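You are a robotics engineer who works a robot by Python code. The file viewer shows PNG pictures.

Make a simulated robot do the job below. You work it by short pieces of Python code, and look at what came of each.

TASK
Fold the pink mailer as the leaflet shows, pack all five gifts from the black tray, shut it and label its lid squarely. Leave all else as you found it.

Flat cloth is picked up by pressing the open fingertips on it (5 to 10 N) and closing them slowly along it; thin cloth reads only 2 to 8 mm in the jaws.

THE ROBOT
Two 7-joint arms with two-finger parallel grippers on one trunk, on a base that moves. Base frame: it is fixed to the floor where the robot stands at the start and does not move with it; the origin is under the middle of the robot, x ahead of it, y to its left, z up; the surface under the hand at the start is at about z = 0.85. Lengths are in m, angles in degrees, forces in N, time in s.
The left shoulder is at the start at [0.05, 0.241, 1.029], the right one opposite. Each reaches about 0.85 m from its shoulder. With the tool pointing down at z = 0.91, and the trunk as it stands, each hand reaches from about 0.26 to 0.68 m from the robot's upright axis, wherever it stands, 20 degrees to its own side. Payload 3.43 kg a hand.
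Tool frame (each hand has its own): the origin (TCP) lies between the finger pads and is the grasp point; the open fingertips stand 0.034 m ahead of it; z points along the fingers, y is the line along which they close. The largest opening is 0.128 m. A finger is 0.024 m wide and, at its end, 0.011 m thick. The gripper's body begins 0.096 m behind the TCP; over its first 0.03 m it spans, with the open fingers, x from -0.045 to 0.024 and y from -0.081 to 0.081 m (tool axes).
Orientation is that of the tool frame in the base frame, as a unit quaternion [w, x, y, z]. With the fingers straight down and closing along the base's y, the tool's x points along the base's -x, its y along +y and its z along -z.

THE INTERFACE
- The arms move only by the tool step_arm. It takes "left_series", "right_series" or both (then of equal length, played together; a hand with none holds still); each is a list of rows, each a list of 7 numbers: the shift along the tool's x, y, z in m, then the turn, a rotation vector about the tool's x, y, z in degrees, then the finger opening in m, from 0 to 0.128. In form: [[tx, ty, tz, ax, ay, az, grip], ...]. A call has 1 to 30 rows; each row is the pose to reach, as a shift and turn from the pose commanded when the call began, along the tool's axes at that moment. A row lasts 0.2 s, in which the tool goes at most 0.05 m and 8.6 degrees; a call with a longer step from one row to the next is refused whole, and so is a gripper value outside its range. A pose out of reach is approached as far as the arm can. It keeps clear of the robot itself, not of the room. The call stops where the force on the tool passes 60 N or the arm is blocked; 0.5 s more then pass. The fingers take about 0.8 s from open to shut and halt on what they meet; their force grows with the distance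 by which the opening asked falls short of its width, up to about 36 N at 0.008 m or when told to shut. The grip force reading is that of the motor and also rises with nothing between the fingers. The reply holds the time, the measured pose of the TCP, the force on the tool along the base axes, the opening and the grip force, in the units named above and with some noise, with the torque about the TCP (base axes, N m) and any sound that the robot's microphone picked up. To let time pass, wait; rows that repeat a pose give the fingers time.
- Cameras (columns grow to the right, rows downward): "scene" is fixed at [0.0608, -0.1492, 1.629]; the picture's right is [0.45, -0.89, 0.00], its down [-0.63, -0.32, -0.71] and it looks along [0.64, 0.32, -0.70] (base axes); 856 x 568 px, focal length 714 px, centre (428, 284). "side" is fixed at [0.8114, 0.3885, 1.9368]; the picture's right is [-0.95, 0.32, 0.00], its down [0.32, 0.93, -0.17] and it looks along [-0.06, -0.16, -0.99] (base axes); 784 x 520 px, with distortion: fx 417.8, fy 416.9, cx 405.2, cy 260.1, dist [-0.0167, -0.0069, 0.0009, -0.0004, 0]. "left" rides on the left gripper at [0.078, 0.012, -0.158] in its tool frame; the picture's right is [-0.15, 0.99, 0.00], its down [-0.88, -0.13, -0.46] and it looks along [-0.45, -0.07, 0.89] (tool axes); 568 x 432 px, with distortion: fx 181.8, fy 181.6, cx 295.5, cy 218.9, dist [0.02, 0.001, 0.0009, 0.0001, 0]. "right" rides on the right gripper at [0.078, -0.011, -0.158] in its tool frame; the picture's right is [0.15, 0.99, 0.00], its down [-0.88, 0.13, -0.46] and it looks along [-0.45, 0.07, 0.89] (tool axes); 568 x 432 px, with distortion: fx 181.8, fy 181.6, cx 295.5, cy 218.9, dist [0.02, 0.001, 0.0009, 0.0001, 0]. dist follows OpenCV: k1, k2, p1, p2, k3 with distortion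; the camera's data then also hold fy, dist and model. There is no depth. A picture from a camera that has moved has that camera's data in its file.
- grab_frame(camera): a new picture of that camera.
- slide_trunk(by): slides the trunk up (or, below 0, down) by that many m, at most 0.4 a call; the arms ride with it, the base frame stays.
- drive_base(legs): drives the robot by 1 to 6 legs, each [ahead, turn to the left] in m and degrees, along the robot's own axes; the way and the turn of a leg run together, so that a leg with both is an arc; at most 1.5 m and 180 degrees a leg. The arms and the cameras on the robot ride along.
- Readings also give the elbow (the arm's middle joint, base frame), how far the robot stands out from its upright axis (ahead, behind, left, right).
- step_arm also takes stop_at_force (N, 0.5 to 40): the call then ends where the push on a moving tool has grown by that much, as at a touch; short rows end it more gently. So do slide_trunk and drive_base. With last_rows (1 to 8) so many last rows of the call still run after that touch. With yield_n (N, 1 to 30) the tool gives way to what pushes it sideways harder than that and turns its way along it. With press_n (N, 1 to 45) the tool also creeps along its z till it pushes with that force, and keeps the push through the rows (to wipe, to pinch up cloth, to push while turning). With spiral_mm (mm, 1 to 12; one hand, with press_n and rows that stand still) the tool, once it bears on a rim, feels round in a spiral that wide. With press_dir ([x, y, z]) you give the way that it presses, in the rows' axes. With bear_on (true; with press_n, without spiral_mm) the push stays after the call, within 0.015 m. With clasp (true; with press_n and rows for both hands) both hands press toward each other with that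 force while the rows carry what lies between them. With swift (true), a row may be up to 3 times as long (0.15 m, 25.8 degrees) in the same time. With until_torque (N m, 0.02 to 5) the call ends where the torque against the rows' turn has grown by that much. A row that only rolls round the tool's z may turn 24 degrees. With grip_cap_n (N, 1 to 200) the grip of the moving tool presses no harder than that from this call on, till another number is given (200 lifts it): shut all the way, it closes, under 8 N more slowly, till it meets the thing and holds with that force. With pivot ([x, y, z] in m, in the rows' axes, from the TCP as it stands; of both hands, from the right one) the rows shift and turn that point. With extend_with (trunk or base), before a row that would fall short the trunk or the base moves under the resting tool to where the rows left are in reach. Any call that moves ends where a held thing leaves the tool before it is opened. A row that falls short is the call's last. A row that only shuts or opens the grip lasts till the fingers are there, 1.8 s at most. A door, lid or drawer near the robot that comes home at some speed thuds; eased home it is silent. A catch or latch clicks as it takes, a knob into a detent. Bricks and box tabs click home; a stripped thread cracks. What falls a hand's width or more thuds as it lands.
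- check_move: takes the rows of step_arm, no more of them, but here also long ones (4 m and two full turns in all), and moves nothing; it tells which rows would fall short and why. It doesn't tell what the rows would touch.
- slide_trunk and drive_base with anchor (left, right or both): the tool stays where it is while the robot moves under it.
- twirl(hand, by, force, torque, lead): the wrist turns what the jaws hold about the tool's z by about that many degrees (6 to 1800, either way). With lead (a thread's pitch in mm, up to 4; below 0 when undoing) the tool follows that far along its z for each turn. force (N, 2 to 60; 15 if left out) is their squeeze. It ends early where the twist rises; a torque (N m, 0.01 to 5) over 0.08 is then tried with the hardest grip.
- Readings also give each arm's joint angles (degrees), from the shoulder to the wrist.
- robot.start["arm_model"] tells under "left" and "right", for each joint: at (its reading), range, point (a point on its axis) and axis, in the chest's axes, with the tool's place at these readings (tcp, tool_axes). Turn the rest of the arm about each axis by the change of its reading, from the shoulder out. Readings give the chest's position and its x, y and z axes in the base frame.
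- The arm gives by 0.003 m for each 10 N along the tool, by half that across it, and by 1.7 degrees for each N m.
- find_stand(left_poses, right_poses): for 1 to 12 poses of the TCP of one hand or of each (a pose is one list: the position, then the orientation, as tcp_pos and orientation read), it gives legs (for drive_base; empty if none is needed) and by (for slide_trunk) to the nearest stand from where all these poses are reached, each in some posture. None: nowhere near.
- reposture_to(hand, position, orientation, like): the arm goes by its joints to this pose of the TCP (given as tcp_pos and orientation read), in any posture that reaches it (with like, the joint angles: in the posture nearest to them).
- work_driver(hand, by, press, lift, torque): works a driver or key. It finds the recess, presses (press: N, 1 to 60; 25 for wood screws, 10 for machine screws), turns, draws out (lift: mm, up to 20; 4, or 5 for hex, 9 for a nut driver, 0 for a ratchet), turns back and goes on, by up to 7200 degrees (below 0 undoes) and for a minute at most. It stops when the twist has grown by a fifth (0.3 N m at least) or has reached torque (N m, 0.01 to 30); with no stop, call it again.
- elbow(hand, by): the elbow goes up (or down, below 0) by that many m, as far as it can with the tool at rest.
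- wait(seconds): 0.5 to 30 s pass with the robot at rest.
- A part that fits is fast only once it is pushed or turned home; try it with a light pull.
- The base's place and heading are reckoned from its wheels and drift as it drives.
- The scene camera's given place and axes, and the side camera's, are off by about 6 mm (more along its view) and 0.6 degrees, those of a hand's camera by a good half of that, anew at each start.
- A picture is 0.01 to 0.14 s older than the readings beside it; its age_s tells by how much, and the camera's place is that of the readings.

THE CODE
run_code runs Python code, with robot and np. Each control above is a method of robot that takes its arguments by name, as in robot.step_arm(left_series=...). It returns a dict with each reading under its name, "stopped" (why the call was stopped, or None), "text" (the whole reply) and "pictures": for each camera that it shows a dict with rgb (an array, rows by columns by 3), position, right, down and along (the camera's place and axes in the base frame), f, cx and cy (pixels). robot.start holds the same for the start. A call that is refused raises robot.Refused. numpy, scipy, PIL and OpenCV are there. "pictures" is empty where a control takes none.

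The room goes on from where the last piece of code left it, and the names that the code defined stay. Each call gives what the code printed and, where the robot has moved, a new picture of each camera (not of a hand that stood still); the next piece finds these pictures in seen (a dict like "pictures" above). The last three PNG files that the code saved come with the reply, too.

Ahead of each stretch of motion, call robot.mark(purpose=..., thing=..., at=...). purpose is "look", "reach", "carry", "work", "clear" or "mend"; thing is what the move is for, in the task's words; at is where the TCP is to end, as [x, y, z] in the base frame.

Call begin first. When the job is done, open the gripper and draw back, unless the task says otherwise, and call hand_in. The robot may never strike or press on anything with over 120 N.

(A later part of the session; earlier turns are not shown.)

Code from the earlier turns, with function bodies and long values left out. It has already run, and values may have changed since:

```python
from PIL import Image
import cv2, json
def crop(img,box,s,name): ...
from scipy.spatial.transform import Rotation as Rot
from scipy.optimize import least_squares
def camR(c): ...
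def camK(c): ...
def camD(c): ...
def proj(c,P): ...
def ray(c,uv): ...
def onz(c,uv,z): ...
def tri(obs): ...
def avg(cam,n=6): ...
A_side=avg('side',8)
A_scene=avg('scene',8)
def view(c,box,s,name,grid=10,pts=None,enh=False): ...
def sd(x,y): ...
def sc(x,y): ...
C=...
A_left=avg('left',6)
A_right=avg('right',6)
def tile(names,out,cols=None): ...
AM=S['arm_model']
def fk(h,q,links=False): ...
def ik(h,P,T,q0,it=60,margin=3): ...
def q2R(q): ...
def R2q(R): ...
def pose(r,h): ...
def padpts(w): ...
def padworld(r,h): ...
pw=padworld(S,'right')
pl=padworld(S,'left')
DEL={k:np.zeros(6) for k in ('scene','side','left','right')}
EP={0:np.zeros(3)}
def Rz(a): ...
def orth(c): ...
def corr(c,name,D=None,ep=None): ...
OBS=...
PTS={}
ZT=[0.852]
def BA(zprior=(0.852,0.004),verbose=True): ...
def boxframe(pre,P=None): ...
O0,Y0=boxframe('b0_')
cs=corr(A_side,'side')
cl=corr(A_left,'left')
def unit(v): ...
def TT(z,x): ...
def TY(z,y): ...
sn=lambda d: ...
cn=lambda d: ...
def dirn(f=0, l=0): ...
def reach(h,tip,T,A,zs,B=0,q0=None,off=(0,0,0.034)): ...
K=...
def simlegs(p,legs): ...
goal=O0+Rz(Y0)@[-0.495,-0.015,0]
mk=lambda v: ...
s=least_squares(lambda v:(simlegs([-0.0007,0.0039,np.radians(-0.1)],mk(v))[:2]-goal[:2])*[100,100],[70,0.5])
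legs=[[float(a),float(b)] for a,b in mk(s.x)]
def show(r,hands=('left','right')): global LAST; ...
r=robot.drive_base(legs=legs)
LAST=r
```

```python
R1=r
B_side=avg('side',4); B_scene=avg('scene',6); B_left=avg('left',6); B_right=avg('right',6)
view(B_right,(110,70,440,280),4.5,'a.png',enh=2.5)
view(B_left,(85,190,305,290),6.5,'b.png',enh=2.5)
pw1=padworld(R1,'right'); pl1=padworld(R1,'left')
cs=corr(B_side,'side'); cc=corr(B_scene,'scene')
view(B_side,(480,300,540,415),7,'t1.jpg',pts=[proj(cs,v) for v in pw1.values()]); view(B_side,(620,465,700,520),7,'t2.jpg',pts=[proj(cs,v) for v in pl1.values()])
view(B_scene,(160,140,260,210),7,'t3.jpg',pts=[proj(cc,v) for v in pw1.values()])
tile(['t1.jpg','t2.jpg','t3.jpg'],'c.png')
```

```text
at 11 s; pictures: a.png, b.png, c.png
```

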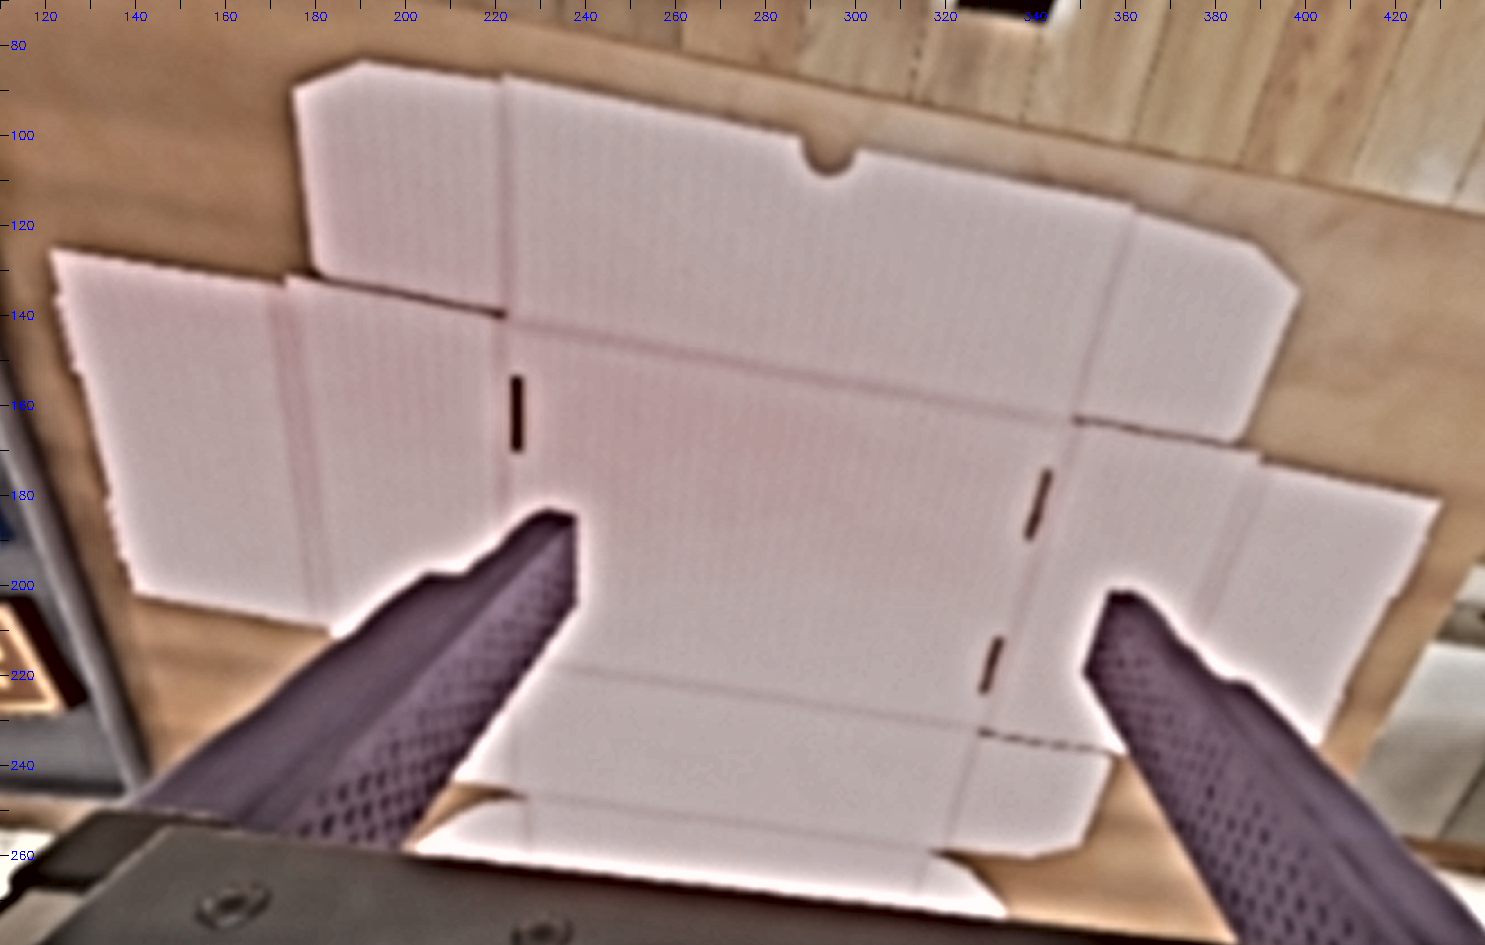

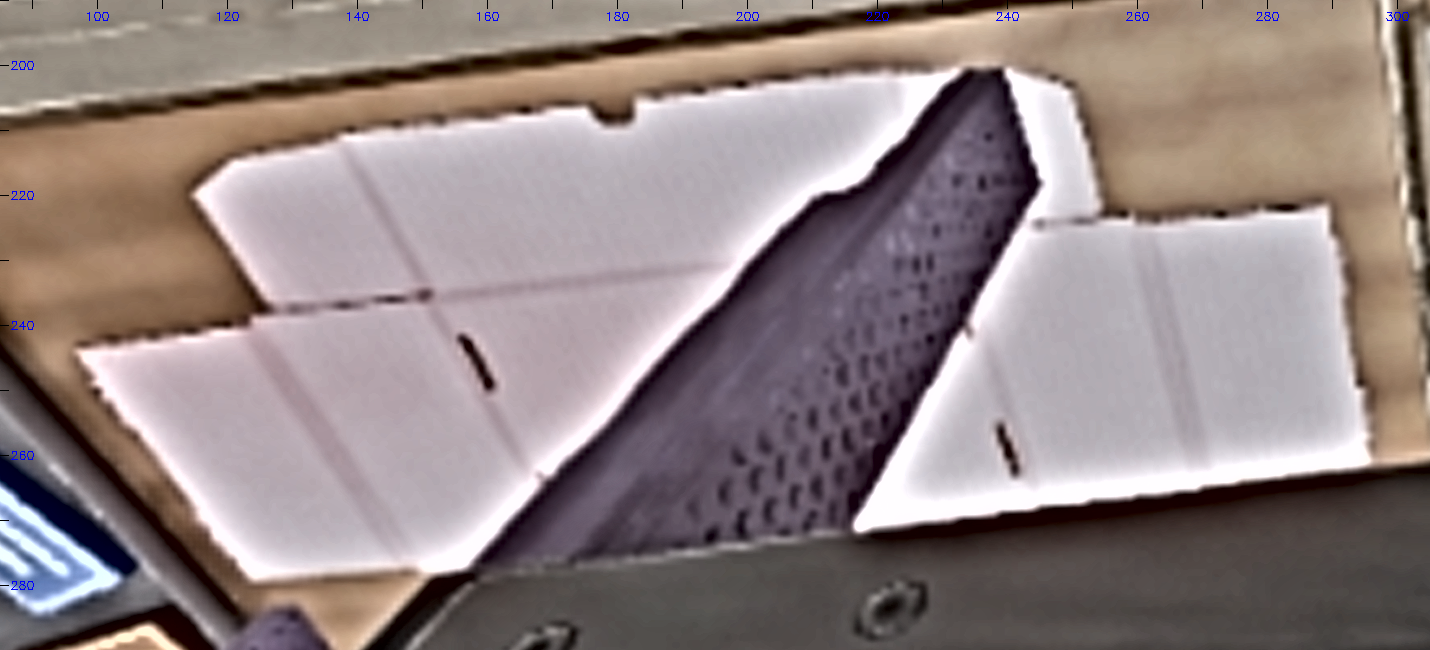

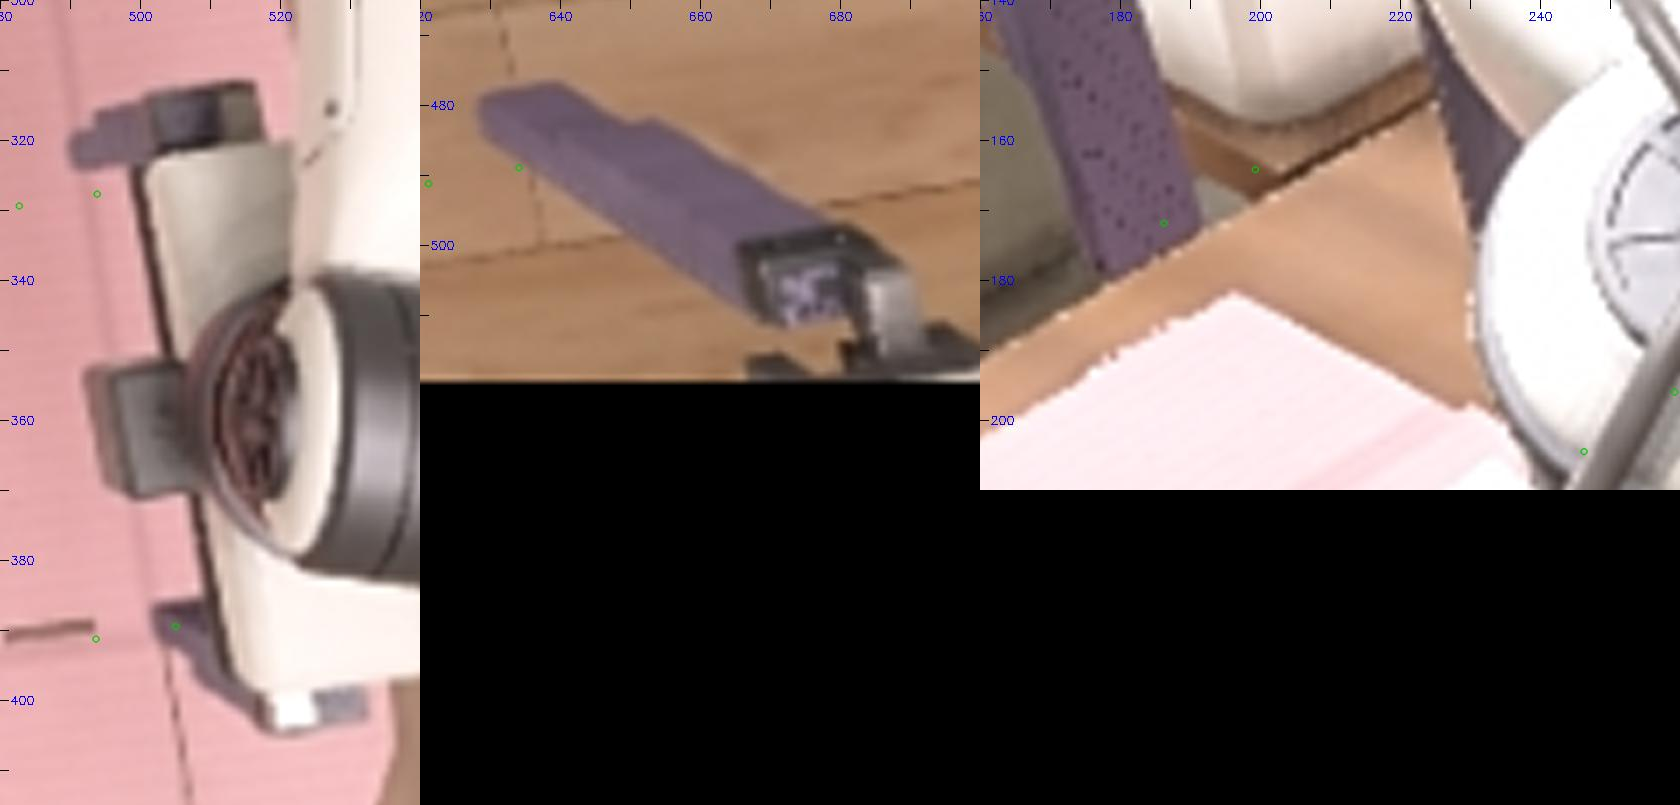

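```python
EP[1]=np.zeros(3)
ra=lambda x,y:(110+x/4.5,70+y/4.5); la=lambda x,y:(85+x/6.5,190+y/6.5)
for k,uv in dict(earFRa=ra(292,89),frontTR=ra(502,73),frontTL=ra(1134,203),earFLa=ra(1300,292),baseFR=ra(506,316),baseFL=ra(1072,418),baseBL=ra(977,731),slotRF=ra(517,413.5),slotLF=ra(1038.5,505),slotLB=ra(991.5,665),innerLF=ra(1442,499),outerLF=ra(1260,452),outerRF=ra(286,274),earBLa=ra(1082,846),innerRF=ra(49,248),innerRB=ra(133,593)).items():
    OBS.append(('right',B_right,1,'b0_'+k,uv,0.35))
for k,uv in dict(earFRa=la(191,192),baseFR=la(433,294),slotRF=la(477,362),slotLB=la(1008,449),innerLF=la(1329,204),innerRF=la(75,348),innerRB=la(251,583),earFLa=la(1073,82)).items():
    OBS.append(('left',B_left,1,'b0_'+k,uv,0.35))
OBS+=[('side',A_side,0,'b0_innerRF',sd(927,72),0.4),('side',A_side,0,'b0_innerRB',sd(651,103),0.4)]
OBS+=[('side',B_side,1,pw1[(-1,-1)],(490.2,324.2),0.6),('side',B_side,1,pw1[(-1,1)],(501.4,386.2),0.6),('side',B_side,1,pl1[(-1,-1)],(628.8,484.0),0.8),('scene',B_scene,1,pw1[(1,1)],(179.2,179.5),0.8),('scene',B_scene,1,pw1[(-1,1)],(192.0,171.7),0.8)]
BA()
CUR=1
def odo(P,e=None):
    E=EP[CUR if e is None else e]; return (np.asarray(P)-[E[0],E[1],0])@Rz(E[2])
def cam(c,name,e=None):   # corrected camera in the present odometry frame
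    o=corr(c,name)
    if name in('scene','side'):
        E=EP[CUR if e is None else e]; o['position']=odo(o['position'],e)
        for k in('right','down','along'): o[k]=o[k]@Rz(E[2])
    return o
Po={k:odo(v) for k,v in PTS.items()}
O1,Y1=boxframe('b0_',Po); print(O1,np.degrees(Y1))
for k in sorted(Po): print(k,(Rz(-Y1)@(Po[k]-O1)*1e3).round(1))
print('chest',((np.array(R1['chest position'])-O1)@Rz(Y1)).round(3))
```

```text
side 0 29 rms px 0.25 max 0.85 [0.27257188 0.41997387 1.0432    ]
scene 0 26 rms px 0.32 max 1.0 [0.45087188 0.10267387 0.9495    ]
right 0 10 rms px 0.78 max 2.12 [0.42687192 0.10262587 0.9495    ]
left 0 4 rms px 0.44 max 0.84 [0.27282808 0.29187413 1.0432    ]
right 1 16 rms px 0.16 max 0.47 b0_earFLa
left 1 8 rms px 0.21 max 0.45 b0_earFLa
side 1 3 rms px 0.58 max 1.26 [0.53875387 0.77343715 1.1234    ]
scene 1 2 rms px 0.56 max 0.82 [0.68058717 0.5540614  1.0291    ]
z 0.8498799846934321 EP {0: array([0., 0., 0.]), 1: array([-19.56,   0.92,  -0.23])}
scene [-0.3 -0.8 -8. ] [-0.29  0.6  -0.11]
side [-0.9  3.2  5.5] [-0.37  0.43  0.1 ]
left [-0.8  3.  -0.6] [-0.06  0.44 -0.33]
right [-0.2  0.4  4.6] [0.1  0.1  0.01]
[0.70477725 0.46001576 0.84986941] -11.565881569683249
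b0_baseBL [ 80.9 120.2   0. ]
b0_baseBR [  81.  -121.2    0. ]
b0_baseFL [-80.9 121.3   0. ]
b0_baseFR [-8.100e+01 -1.203e+02 -1.000e-01]
b0_earBLa [144.8 195.9   0. ]
b0_earFLa [-1.443e+02  1.963e+02 -1.000e-01]
b0_earFRa [-144.3 -195.1    0.2]
b0_frontTL [-162.3  120.3    0. ]
b0_frontTR [-162.6 -119.9    0.3]
b0_innerLB [ 73.9 295.1   0. ]
b0_innerLF [-7.380e+01  2.951e+02 -1.000e-01]
b0_innerRB [ 7.370e+01 -2.956e+02  1.000e-01]
b0_innerRF [ -74.2 -294.6    0. ]
b0_lidL [317.8 113.2  -0. ]
b0_lidR [ 3.176e+02 -1.128e+02 -1.000e-01]
b0_lidhR [ 164.  -112.8   -0. ]
b0_outerLB [8.160e+01 2.074e+02 1.000e-01]
b0_outerLF [-8.050e+01  2.072e+02 -1.000e-01]
b0_outerRF [-8.110e+01 -2.068e+02 -2.000e-01]
b0_slotLB [ 42.  117.4   0. ]
b0_slotLF [-41.7 117.7   0. ]
b0_slotRB [  42.1 -116.2    0. ]
b0_slotRF [-4.200e+01 -1.166e+02  1.000e-01]
b0_wingLtip [284.5 186.7   0. ]
b0_wingRtip [ 284.8 -186.2    0. ]
chest [-0.492 -0.024  0.255]
at 11 s; pictures: none, as the robot has not moved
```

```python
ZTAB=0.848
WO=np.array([O1[0],O1[1],ZTAB]); WR=Rz(Y1)     # work frame: first place of the blank's middle, on the table
toW=lambda P:(np.asarray(P,float)-WO)@WR
frW=lambda P:np.asarray(P,float)@WR.T+WO
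def camW(c,name,e=None):
    o=cam(c,name,e); o['position']=toW(o['position'])
    for k in('right','down','along'): o[k]=o[k]@WR
    return o
HA,HB,HH,TH=0.081,0.1207,0.0815,0.002
LIDA=0.3177
def mirror(p): return [(a,-b) for a,b in p]
PAN={ # name:(parent, hinge point, hinge axis (fold up is +), outline)
'base':(None,None,None,[(-HA,-HB),(HA,-HB),(HA,HB),(-HA,HB)]),
'front':('base',(-HA,0),(0,1),[(-HA,-.1195),(-HA,.1195),(-HA-HH,.1195),(-HA-HH,-.1195)]),
'back':('base',(HA,0),(0,-1),[(HA,-.1195),(HA,.1195),(HA+HH,.1195),(HA+HH,-.1195)]),
'lid':('back',(HA+HH,0),(0,-1),[(HA+HH,-.113),(HA+HH,.113),(LIDA,.113),(LIDA,-.113)]),
'tuck':('lid',(LIDA,0),(0,-1),[(LIDA,-.109),(LIDA,.109),(.378,.109),(.389,.104),(.394,.093),(.394,-.093),(.389,-.104),(.378,-.109)]),
}
for s,n in((1,'L'),(-1,'R')):
    m=(lambda p:p) if s>0 else mirror
    PAN['earF'+n]=('front',(0,s*.119),(s,0),m([(-.083,.119),(-.083,.1955),(-.1445,.1955),(-.159,.176),(-.1605,.119)]))
    PAN['earB'+n]=('back',(0,s*.119),(s,0),m([(.083,.119),(.083,.1955),(.1445,.1955),(.159,.176),(.1605,.119)]))
    PAN['out'+n]=('base',(0,s*HB),(s,0),m([(-HA,HB),(-HA,.204),(HA,.204),(HA,HB)]))
    PAN['top'+n]=('out'+n,(0,s*.204),(s,0),m([(-.075,.204),(-.075,.2115),(.075,.2115),(.075,.204)]))
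    PAN['in'+n]=('top'+n,(0,s*.2115),(s,0),m([(-.075,.2115),(-.074,.295),(.074,.295),(.075,.2115)]))
    PAN['wing'+n]=('lid',(0,s*.1125),(s,0),m([(.1645,.1125),(.170,.130),(.182,.147),(.205,.168),(.232,.1865),(.2845,.1865),(.311,.1125)]))
def panelT(ang,bx):
    out={}
    def get(n):
        if n in out: return out[n]
        par,hp,ax,_=PAN[n]
        if par is None: R=Rz(np.radians(bx[2])); t=np.array([bx[0],bx[1],TH/2])
        else:
            Rp,tp=get(par); Ri=Rot.from_rotvec(np.radians(ang.get(n,0))*np.array([ax[0],ax[1],0.])).as_matrix(); h=np.array([hp[0],hp[1],0.])
            R=Rp@Ri; t=Rp@(h-Ri@h)+tp
        out[n]=(R,t); return out[n]
    for n in PAN: get(n)
    return out
def polys(ang,bx):
    T=panelT(ang,bx); return {n:np.c_[np.array(PAN[n][3]),np.zeros(len(PAN[n][3]))]@T[n][0].T+T[n][1] for n in PAN}
def dens(P,step=0.01,close=True):
    P=np.vstack([P,P[:1]]) if close else P
    return np.vstack([np.linspace(P[i],P[i+1],max(2,int(np.linalg.norm(P[i+1]-P[i])/step)+1)) for i in range(len(P)-1)])
def rect(c,a0,a1,b0,b1,z=TH,res=0.0005):
    A,B=np.meshgrid(np.arange(a1,a0,-res),np.arange(b1,b0,-res),indexing='ij')
    uv=proj(c,np.c_[A.ravel(),B.ravel(),np.full(A.size,z)]).reshape(*A.shape,2).astype(np.float32)
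    return cv2.remap(np.ascontiguousarray(c['rgb']),uv[...,0],uv[...,1],cv2.INTER_CUBIC)
def rectview(c,a0,a1,b0,b1,name,z=TH,res=0.0005,lines=(),tick=0.02):
    im=rect(c,a0,a1,b0,b1,z,res)
    for P in lines:
        q=(np.c_[(b1-P[:,1])/res,(a1-P[:,0])/res]*16).astype(np.int32); cv2.polylines(im,[q],True,(0,160,0),1,cv2.LINE_AA,4)
    for a in np.arange(np.ceil(a0/tick)*tick,a1,tick):
        y=int((a1-a)/res); cv2.line(im,(0,y),(8,y),(0,0,255),1); cv2.putText(im,'%d'%round(a*1e3),(10,y+4),0,0.35,(0,0,255),1)
    for b in np.arange(np.ceil(b0/tick)*tick,b1,tick):
        x=int((b1-b)/res); cv2.line(im,(x,0),(x,8),(0,0,255),1); cv2.putText(im,'%d'%round(b*1e3),(x-12,20),0,0.35,(0,0,255),1)
    Image.fromarray(im).save(name)
ANG={}; BX=[0,0,0]
rectview(camW(A_scene,'scene'),-0.2,0.44,-0.13,0.34,'a.png',lines=list(polys(ANG,BX).values()),res=0.00045)
rectview(camW(B_scene,'scene'),-0.2,0.30,-0.82,-0.25,'b.png',z=0.012,res=0.0005)
```

```text
at 11 s; pictures: a.png, b.png
```

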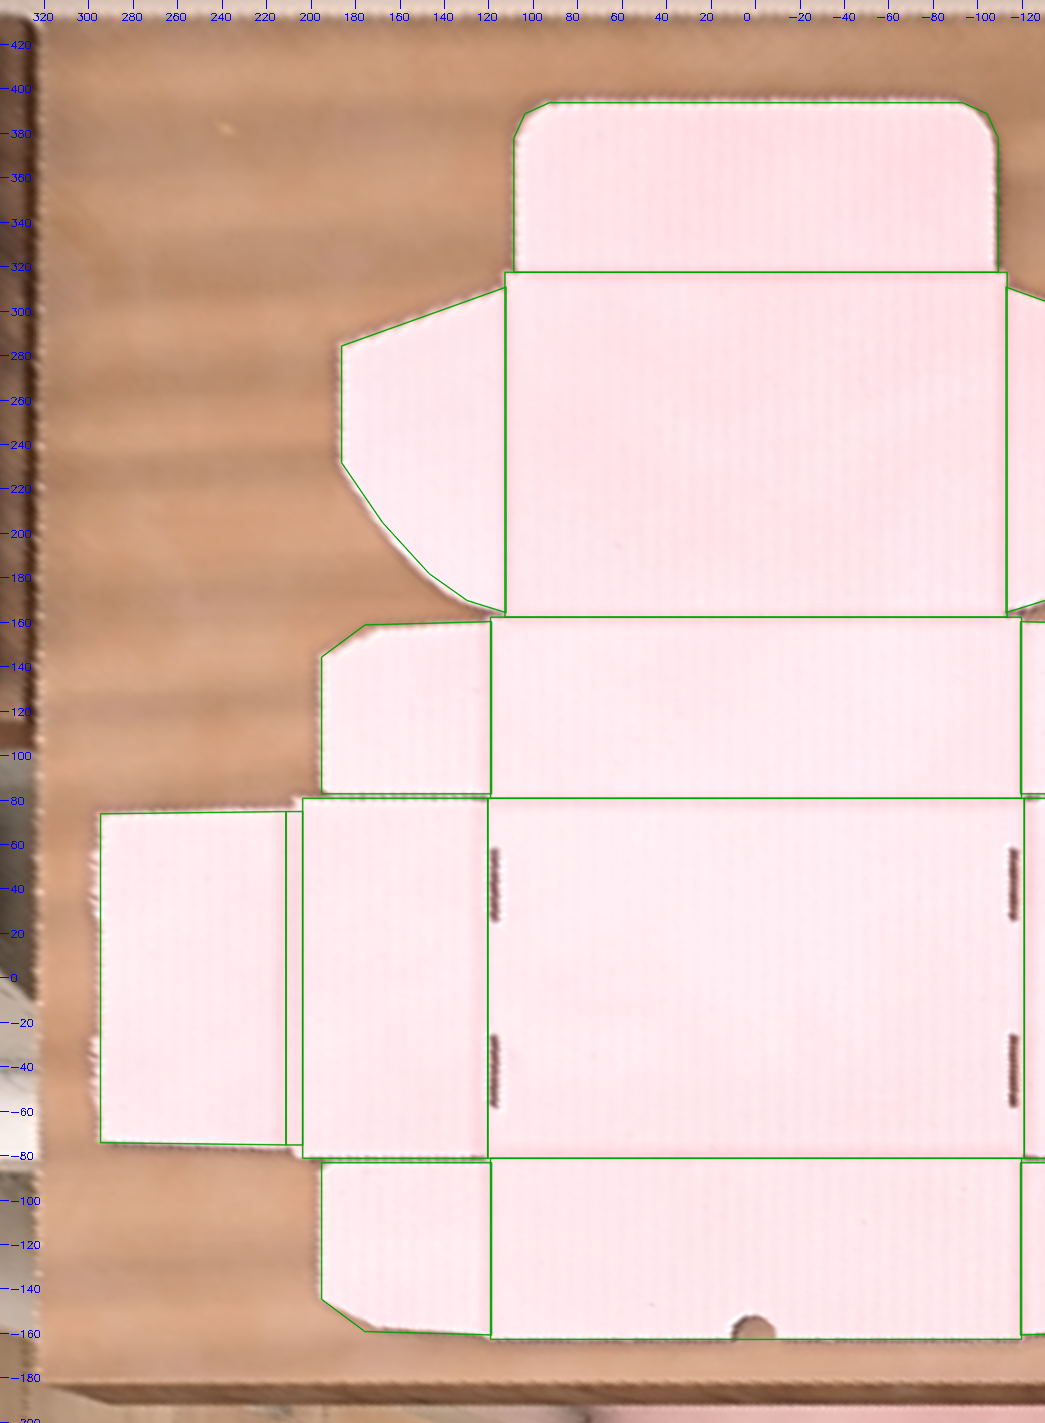

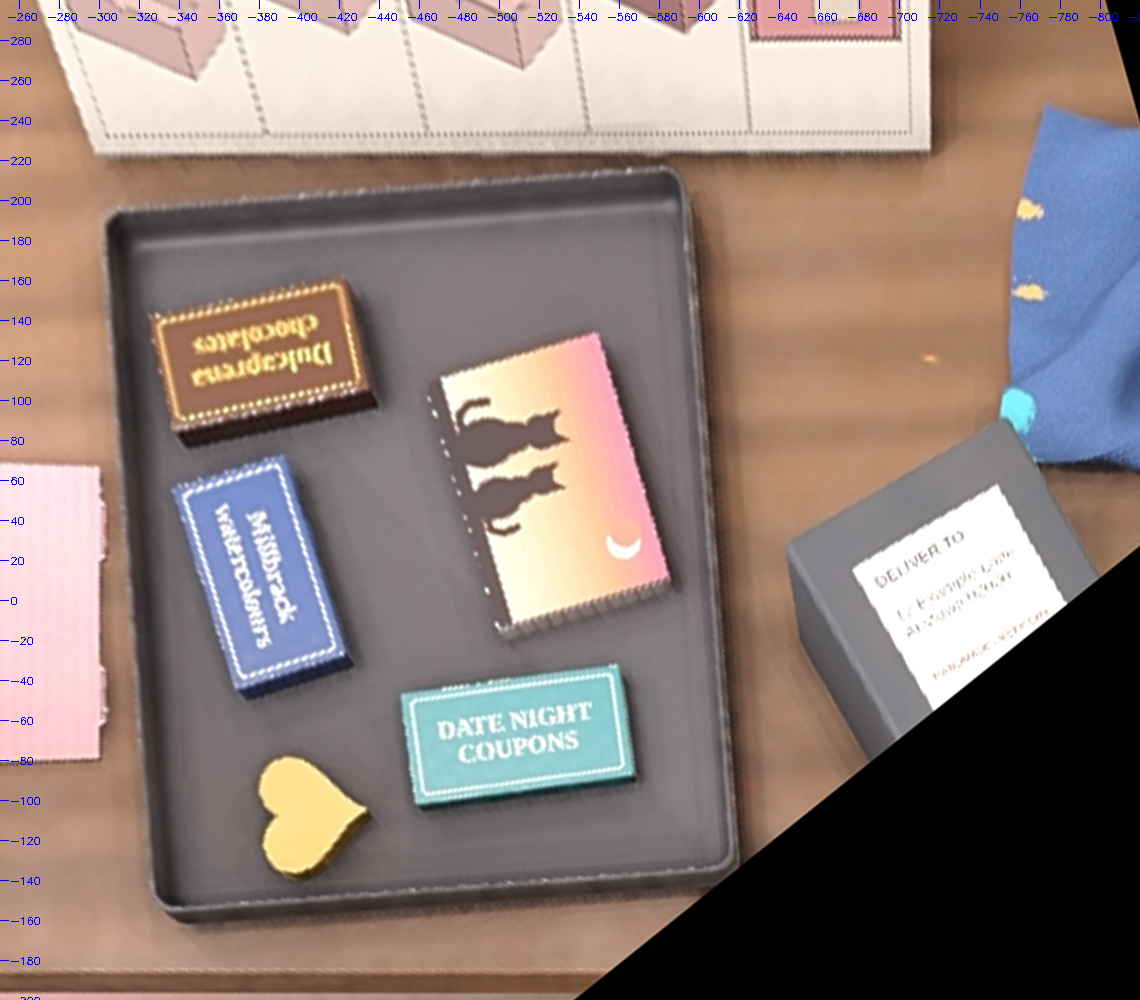

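```python
from scipy.interpolate import CubicSpline, PchipInterpolator
from scipy.spatial.transform import Slerp, RotationSpline
TIP=np.array([0,0,0.034])
def meas(h,r=None):
    p,R=pose(r or LAST,h); return toW(p),WR.T@R
CMD={h:list(meas(h))+[0.128] for h in('left','right')}
def at(pt,R,w,off=TIP):   # TCP pose that puts tool point off at pt
    return (np.array(pt,float)-R@np.array(off,float),R,w)
def rows_of(h,poses):
    P0,R0,_=CMD[h]
    return [[*map(float,R0.T@(P-P0)),*map(float,np.degrees(Rot.from_matrix(R0.T@R).as_rotvec())),float(np.clip(w,0,0.128))] for P,R,w in poses]
def path(start,wps,v=0.04,om=7.5,n=None,ease=True):
    ks=[start]+list(wps); P=np.array([k[0] for k in ks]); Rs=Rot.from_matrix(np.array([k[1] for k in ks])); W=np.array([k[2] for k in ks])
    d=np.maximum(np.maximum(np.linalg.norm(np.diff(P,axis=0),axis=1)/v,np.degrees((Rs[:-1].inv()*Rs[1:]).magnitude())/om),np.maximum(abs(np.diff(W))/0.035,1e-3))
    t=np.r_[0,np.cumsum(d)]; fp=PchipInterpolator(t,P); sl=Slerp(t,Rs)
    def gen(N):
        u=np.arange(1,N+1)/N
        if ease and N>3:
            e=min(0.3,2.0/N); vv=1/(1-e); u=np.where(u<e,vv*u*u/(2*e),np.where(u>1-e,1-vv*(1-u)**2/(2*e),vv*(u-e/2)))
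        tt=np.clip(u*t[-1],0,t[-1]); return [(fp(x),sl(x).as_matrix(),float(np.interp(x,t,W))) for x in tt]
    N=n or max(1,int(np.ceil(t[-1]))+(2 if ease else 0))
    while True:
        o=gen(N); q=[start]+o
        if all(np.linalg.norm(q[i+1][0]-q[i][0])<0.049 and np.degrees(Rot.from_matrix(q[i][1].T@q[i+1][1]).magnitude())<8.4 for i in range(N)): return o
        N+=1
def est_cmd(h,r=None):
    r=r or LAST; P,R=meas(h,r); F=np.array(r[h+'_force'])@WR; Ft=R.T@F
    return P-R@(Ft*[0.00015,0.00015,0.0003]),R
def go(left=None,right=None,quiet=False,**kw):
    global LAST
    S_={h:list(p) for h,p in(('left',left),('right',right)) if p}
    N=max(len(p) for p in S_.values())
    for h in S_: S_[h]+=[S_[h][-1]]*(N-len(S_[h]))
    nc=int(np.ceil(N/30)); cuts=np.linspace(0,N,nc+1).round().astype(int)
    for i in range(nc):
        part={h:p[cuts[i]:cuts[i+1]] for h,p in S_.items()}
        r=robot.step_arm(**{h+'_series':rows_of(h,p) for h,p in part.items()},**kw); LAST=r
        for h,p in part.items():
            if r['stopped'] or 'press_n' in kw or 'yield_n' in kw: CMD[h]=[est_cmd(h)[0],p[-1][1] if not r['stopped'] and 'yield_n' not in kw else (CMD[h][1] if np.allclose(CMD[h][1],p[-1][1],atol=1e-6) else est_cmd(h)[1]),p[-1][2]]
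            else: CMD[h]=list(p[-1])
        if r['stopped']: break
    if not quiet: rep(r,S_.keys())
    return r
def rep(r=None,hands=('left','right')):
    r=r or LAST; print('t',r['clock'],'stopped:',r['stopped'])
    for h in hands:
        P,R=meas(h,r); e=est_cmd(h,r)
        print(' ',h,'tip',((P+R@TIP)*1e3).round(1),'F',(np.array(r[h+'_force'])@WR).round(1),'M',(np.array(r[h+'_torque'])@WR).round(2),'w',r[h+'_width'],r[h+'_finger_force'],'dev',((e[0]-CMD[h][0])*1e3).round(1),np.degrees(Rot.from_matrix(R@CMD[h][1].T).as_rotvec()).round(1),'q',np.round(r[h+'_joint angles']).astype(int))
    known=('clock','left_tcp','left_ori','left_force:','left_torque','left_width','left_finger','left_joint','left_elbow','right_tcp','right_ori','right_force:','right_torque','right_width','right_finger','right_joint','right_elbow','trunk travel','robot x','stands out','chest ','at ')
    for l in r['text'].split('\n'):
        if not l.startswith(known): print('  >',l)
def check(left=None,right=None):
    a={}
    for h,p in(('left',left),('right',right)):
        if p: a[h]=p
    N=max(len(p) for p in a.values()); idx=np.unique(np.linspace(0,N-1,min(N,30)).round().astype(int))
    r=robot.check_move(**{h+'_series':rows_of(h,[p[min(i,len(p)-1)] for i in idx]) for h,p in a.items()}); print('check:',r['text'])
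def mark(purpose,thing,p): robot.mark(purpose=purpose,thing=thing,at=[float(x) for x in frW(p[0] if isinstance(p,(tuple,list)) and np.ndim(p[0])==1 else p).round(3)])
def hboxes(w,h):
    s=1 if h=='left' else -1
    B={'body':([-.024,-.083,-.15],[.024,.083,-.096]),'block':([-.047,-.022,-.135],[-.02,.022,-.096]),'cam':([.04,s*.012-.024,-.2],[.102,s*.012+.024,-.142]),'wrist':([-.043,-.045,-.28],[.043,.045,-.15])}
    for n,g in(('+',1),('-',-1)):
        y=sorted([g*w/2,g*(w/2+.011)]); B['tip'+n]=([-.012,y[0],.004],[.012,y[1],.034])
        y=sorted([g*w/2,g*(w/2+.018)]); B['fin'+n]=([-.012,y[0],-.096],[.012,y[1],.004])
    return B
from matplotlib.path import Path as MPath
```

```text
Traceback (most recent call last):
  File "code14", line 67, in <module>
    from matplotlib.path import Path as MPath
ModuleNotFoundError: No module named 'matplotlib'
at 11 s; pictures: none, as the robot has not moved
```

```python
SAMP={}
for n in PAN:
    o=np.array(PAN[n][3]); g=np.mgrid[o[:,0].min():o[:,0].max():0.006,o[:,1].min():o[:,1].max():0.006].reshape(2,-1).T
    g=g[[cv2.pointPolygonTest((o*1e3).astype(np.float32),(float(x*1e3),float(y*1e3)),False)>0 for x,y in g]]
    e=dens(o,0.003); g=np.vstack([g,e]); SAMP[n]=np.c_[g,np.zeros(len(g))]
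def sdbox(Q,lo,hi):
    d=np.maximum(np.array(lo)-Q,Q-np.array(hi)); return np.linalg.norm(np.maximum(d,0),axis=1)+np.minimum(d.max(1),0)
def clear(h,ps,ang,bx,lim=0.012,skip=()):
    P,R,w=ps; T=panelT(ang,bx); o=[]
    for n in PAN:
        if n in skip: continue
        Q=(SAMP[n]@T[n][0].T+T[n][1]-P)@R
        d={k:sdbox(Q,*b).min()-TH/2 for k,b in hboxes(w,h).items()}
        o+=[(n,k,round(v*1e3,1)) for k,v in d.items() if v<lim]
    return [(n,k,float(v)) for n,k,v in sorted(o,key=lambda x:x[2])[:6]]
def hpts(h,ps):
    P,R,w=ps; o=[]
    for k,(lo,hi) in hboxes(w,h).items():
        o.append(np.array(np.meshgrid(*[np.linspace(l,u,max(2,int((u-l)/0.015)+1)) for l,u in zip(lo,hi)])).reshape(3,-1).T)
    return np.vstack(o)@R.T+P
def hh(pl,pr):
    Q=(hpts('left',pl)-pr[0])@pr[1]; return round(1e3*min(sdbox(Q,*b).min() for b in hboxes(pr[2],'right').values()))
def chest(r=None):
    r=r or LAST; return toW(r['chest position']),WR.T@np.array(r['chest axes']).T
def ikW(h,ps,q0=None,dz=0,da=0):
    c,Rc=chest(); c=c+[da,0,dz]
    q,e,er=ik(h,Rc.T@(ps[0]-c),Rc.T@ps[1],q0 if q0 is not None else LAST[h+'_joint angles'])
    return q,e,er,Rc@fk(h,q,True)[2][3]+c
def iktrack(h,poses,q0=None,every=1,**k):
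    q=q0 if q0 is not None else LAST[h+'_joint angles']
    for i,ps in enumerate(poses):
        q,e,er,el=ikW(h,ps,q,**k)
        if i%every==0 or i==len(poses)-1: print(f'  {h[0]}{i} err {e*1e3:.0f}mm {er:.0f}d',np.round(q).astype(int),'elbow',el.round(2))
    return q
QN=[90,30,-85,105,-80,85,-100]
bx=[-0.033,0,0]
for f,l,a,b in((0,-10,0.0,0.05),(10,-15,0.0,0.05),(25,-15,-0.015,0.05),(30,-15,-0.01,0.05),(28,-30,-0.012,0.07)):
    ps=at((a+bx[0],b,TH),TT(dirn(f,l),(-1,0,0)),0.0)
    print(f,l); iktrack('left',[ps],QN)
    for bk,ld in((90,0),(110,12),(120,15)): print('    ',bk,clear('left',ps,{'front':90,'back':bk,'lid':ld},bx,skip=('base',)))
    print('    front115',clear('left',ps,{'front':118},bx,skip=('base',)))
```

```text
0 -10
  l0 err 0mm 0d [  94   30  -93   98  -83   79 -114] elbow [-0.17  0.36  0.27]
     90 []
     110 [('lid', 'body', -24.1), ('wingL', 'body', -21.5), ('lid', 'wrist', -20.8), ('wingL', 'wrist', -19.0), ('tuck', 'wrist', -14.9), ('tuck', 'cam', -2.8)]
     120 [('tuck', 'cam', -20.8), ('lid', 'cam', -11.5), ('lid', 'fin+', -9.9), ('lid', 'fin-', -9.6), ('wingL', 'body', -8.7), ('lid', 'body', -7.2)]
    front115 []
10 -15
  l0 err 0mm 0d [  91   38  -91  110  -94   72 -107] elbow [-0.19  0.4   0.26]
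     90 []
     110 [('tuck', 'wrist', -43.5), ('lid', 'wrist', -35.3), ('wingL', 'wrist', -29.1), ('lid', 'block', -14.2), ('lid', 'body', -10.0), ('wingL', 'block', -3.4)]
     120 [('wingL', 'body', -23.9), ('lid', 'body', -22.0), ('tuck', 'cam', -14.3), ('lid', 'wrist', -10.7), ('wingL', 'wrist', -10.1), ('tuck', 'wrist', -7.1)]
    front115 []
25 -15
  l0 err 0mm 0d [  90   41  -94  127 -116   71  -87] elbow [-0.2   0.41  0.26]
     90 [('earFL', 'body', 8.3), ('front', 'fin+', 10.9)]
     110 [('earFL', 'body', 8.3), ('front', 'fin+', 10.9)]
     120 [('tuck', 'wrist', -40.5), ('lid', 'wrist', -12.2), ('lid', 'block', -10.6), ('lid', 'body', -6.8), ('tuck', 'body', -6.8), ('wingL', 'wrist', -5.9)]
    front115 [('front', 'fin-', -9.2), ('front', 'fin+', -8.5)]
30 -15
  l0 err 0mm 0d [  90   40  -96  130 -124   72  -82] elbow [-0.2   0.41  0.25]
     90 [('earFL', 'body', 4.8), ('front', 'fin+', 6.1), ('front', 'fin-', 8.4), ('front', 'body', 10.8)]
     110 [('earFL', 'body', 4.8), ('front', 'fin+', 6.1), ('front', 'fin-', 8.4), ('front', 'body', 10.8)]
     120 [('tuck', 'wrist', -27.2), ('lid', 'wrist', -6.3), ('lid', 'block', -5.0), ('wingL', 'wrist', -1.8), ('tuck', 'body', -0.2), ('wingL', 'block', 0.3)]
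    front115 [('front', 'fin+', -8.5), ('front', 'fin-', -7.9)]
28 -30
  l0 err 0mm 0d [  75   57  -82  130 -117   57  -97] elbow [-0.27  0.47  0.21]
     90 [('earFL', 'body', -8.6), ('earFL', 'fin+', 7.5), ('front', 'fin+', 10.2), ('front', 'fin-', 10.5), ('earFL', 'fin-', 11.4)]
     110 [('earFL', 'body', -8.6), ('earFL', 'fin+', 7.5), ('front', 'fin+', 10.2), ('front', 'fin-', 10.5), ('earFL', 'fin-', 11.4)]
     120 [('earFL', 'body', -8.6), ('tuck', 'body', -8.5), ('lid', 'body', -8.3), ('wingL', 'block', -5.0), ('wingL', 'wrist', -2.9), ('wingL', 'body', -0.8)]
    front115 [('front', 'fin+', -9.4), ('front', 'fin-', -9.1), ('earFL', 'fin+', -8.8), ('earFL', 'fin-', 6.8)]
at 11 s; pictures: none, as the robot has not moved
```

```python
RW=TT(dirn(0,20),(-1,0,0))
pre=at((-0.212,-0.065,0.045),RW,0.0)
pr=path(CMD['right'],[at((-0.16,-0.05,0.12),TT(dirn(0,12),(-1,0,0)),0.04),pre])
RH=TT(dirn(0,0),(-1,0,0))
hl=at((0.005,0.05,0.022),RH,0.07)
print(len(pr),hh(hl,pre)); iktrack('right',pr,every=4); q=iktrack('left',[hl],QN)
check(right=pr+[at((-0.212,-0.065,-0.025),RW,0.0)])
```

```text
9 115
  r0 err 0mm 0d [ 121    5  -96   76  -59   94 -109] elbow [-0.17 -0.26  0.42]
  r4 err 0mm 0d [114  31 -89 117 -65  81 -92] elbow [-0.18 -0.4   0.37]
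  r8 err 0mm 0d [ 97  43 -87 139 -83  72 -83] elbow [-0.19 -0.46  0.29]
  l0 err 0mm 0d [ 101   19  -99   83  -79   86 -118] elbow [-0.15  0.3   0.31]
check: every row is in reach
at 11 s; pictures: scene, side
```

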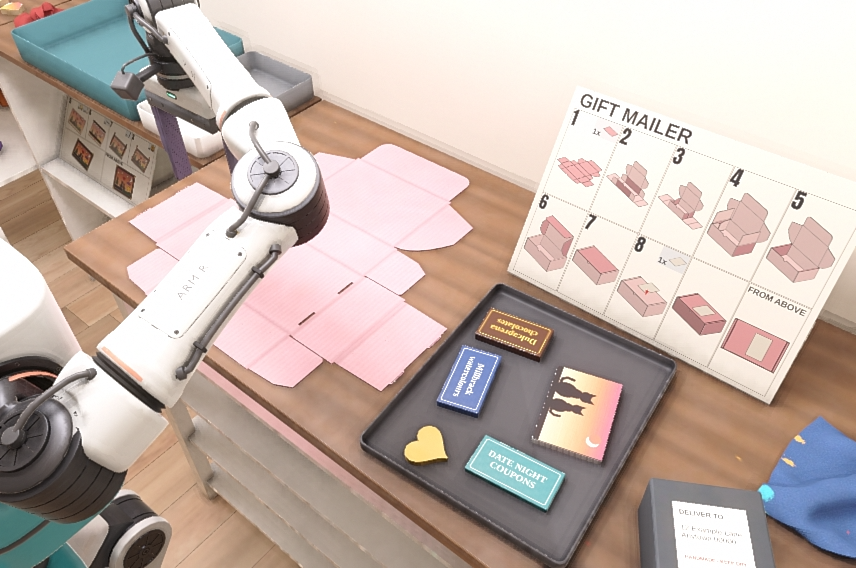

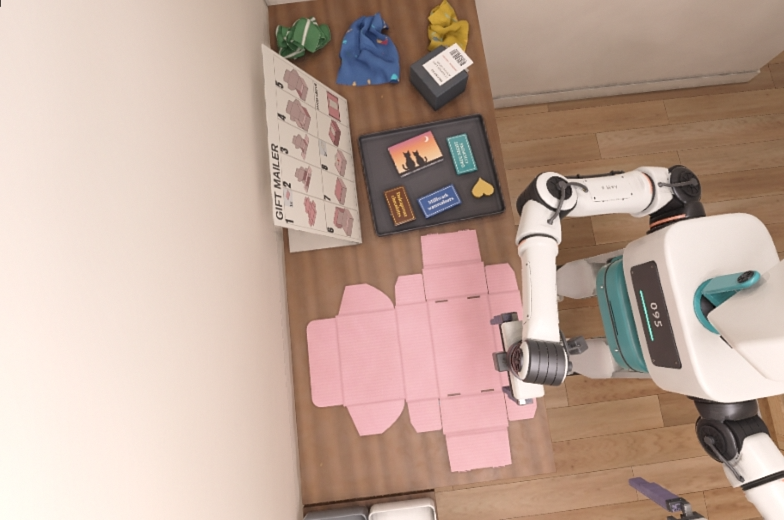

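```python
mark('reach','pink mailer front wall',pre)
go(right=pr)
hl2=at((0.005,0.05,0.085),RH,0.128)
mark('reach','pink mailer base',hl2)
r=robot.reposture_to(hand='left',position=[float(x) for x in frW(hl2[0])],orientation=R2q(WR@RH),like=[100,25,-90,88,-75,88,-115]); LAST=r
CMD['left']=[hl2[0],RH,0.128]; rep(r)
print(r['chest position'],r['robot x, y, heading'])
```

```text
t 13.6 stopped: None
  right tip [-211.7  -64.7   45.8] F [-0.2 -0.4  0.2] M [ 0.   -0.01  0.  ] w 0.0001 28.2 dev [0.4 0.3 0.7] [ 0.1  0.1 -0.2] q [ 91  43 -81 139 -85  76 -82]
  > right joints allow a turn about the tool's z of: [250.0, -90.0]
t 18.2 stopped: None
  left tip [ 6.  49.2 86.6] F [0.5 0.4 0.5] M [0.   0.   0.04] w 0.1281 0.0 dev [ 0.9 -1.   1.5] [ 0.1  0.  -0.1] q [ 103   18  -90   80  -79   96 -119]
  right tip [-211.5  -64.9   46.1] F [0.2 0.4 0.1] M [-0.04  0.    0.02] w 0.0001 28.2 dev [0.6 0.1 1.1] [-0.1  0.3 -0. ] q [ 92  43 -81 139 -84  76 -82]
[0.2181, 0.5344, 1.1026] [0.2223, 0.5335, -10.3]
at 18 s; pictures: scene, right, left, side
```

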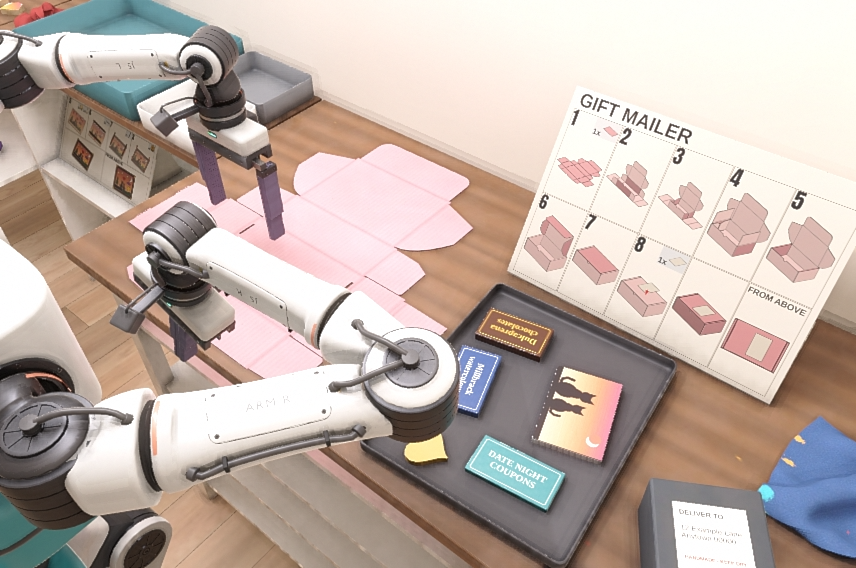

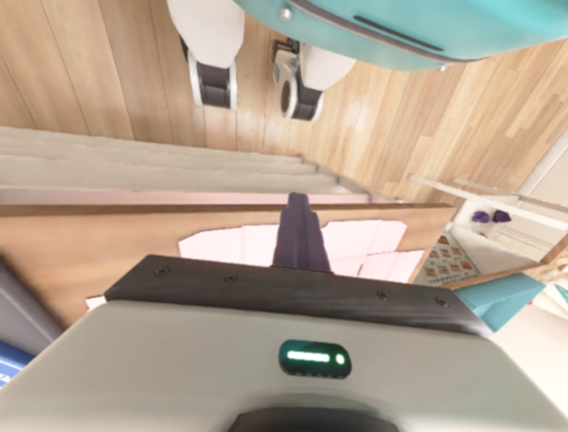

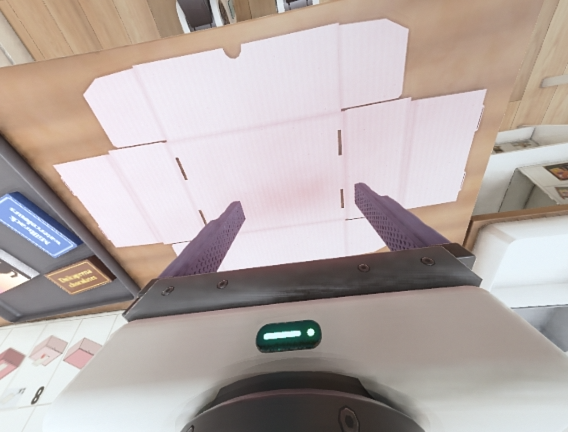

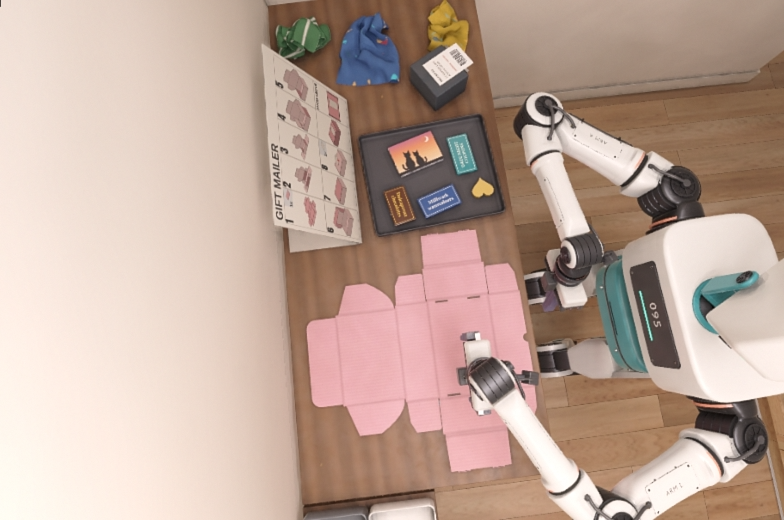

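```python
C_left=avg('left',5); C_scene=avg('scene',4); C_side=avg('side',4); R2=LAST
def pin(c): # sub-pixel corner near the predicted place
    return c
cl=camW(C_left,'left')
view(C_left,(40,5,500,260),3.3,'a.png',grid=20,enh=2.0,pts=[proj(cl,toW(odo(v))) for k,v in PTS.items() if abs(toW(odo(v))[0])<0.2])
pl2=padworld(R2,'left'); cc=cam(C_scene,'scene'); cs=cam(C_side,'side')
view(C_scene,(195,170,300,250),7,'t1.jpg',pts=[proj(cc,v) for v in pl2.values()]); view(C_side,(450,320,500,350),12,'t2.jpg',pts=[proj(cs,v) for v in pl2.values()])
tile(['t1.jpg','t2.jpg'],'b.png')
```

```text
at 18 s; pictures: a.png, b.png
```

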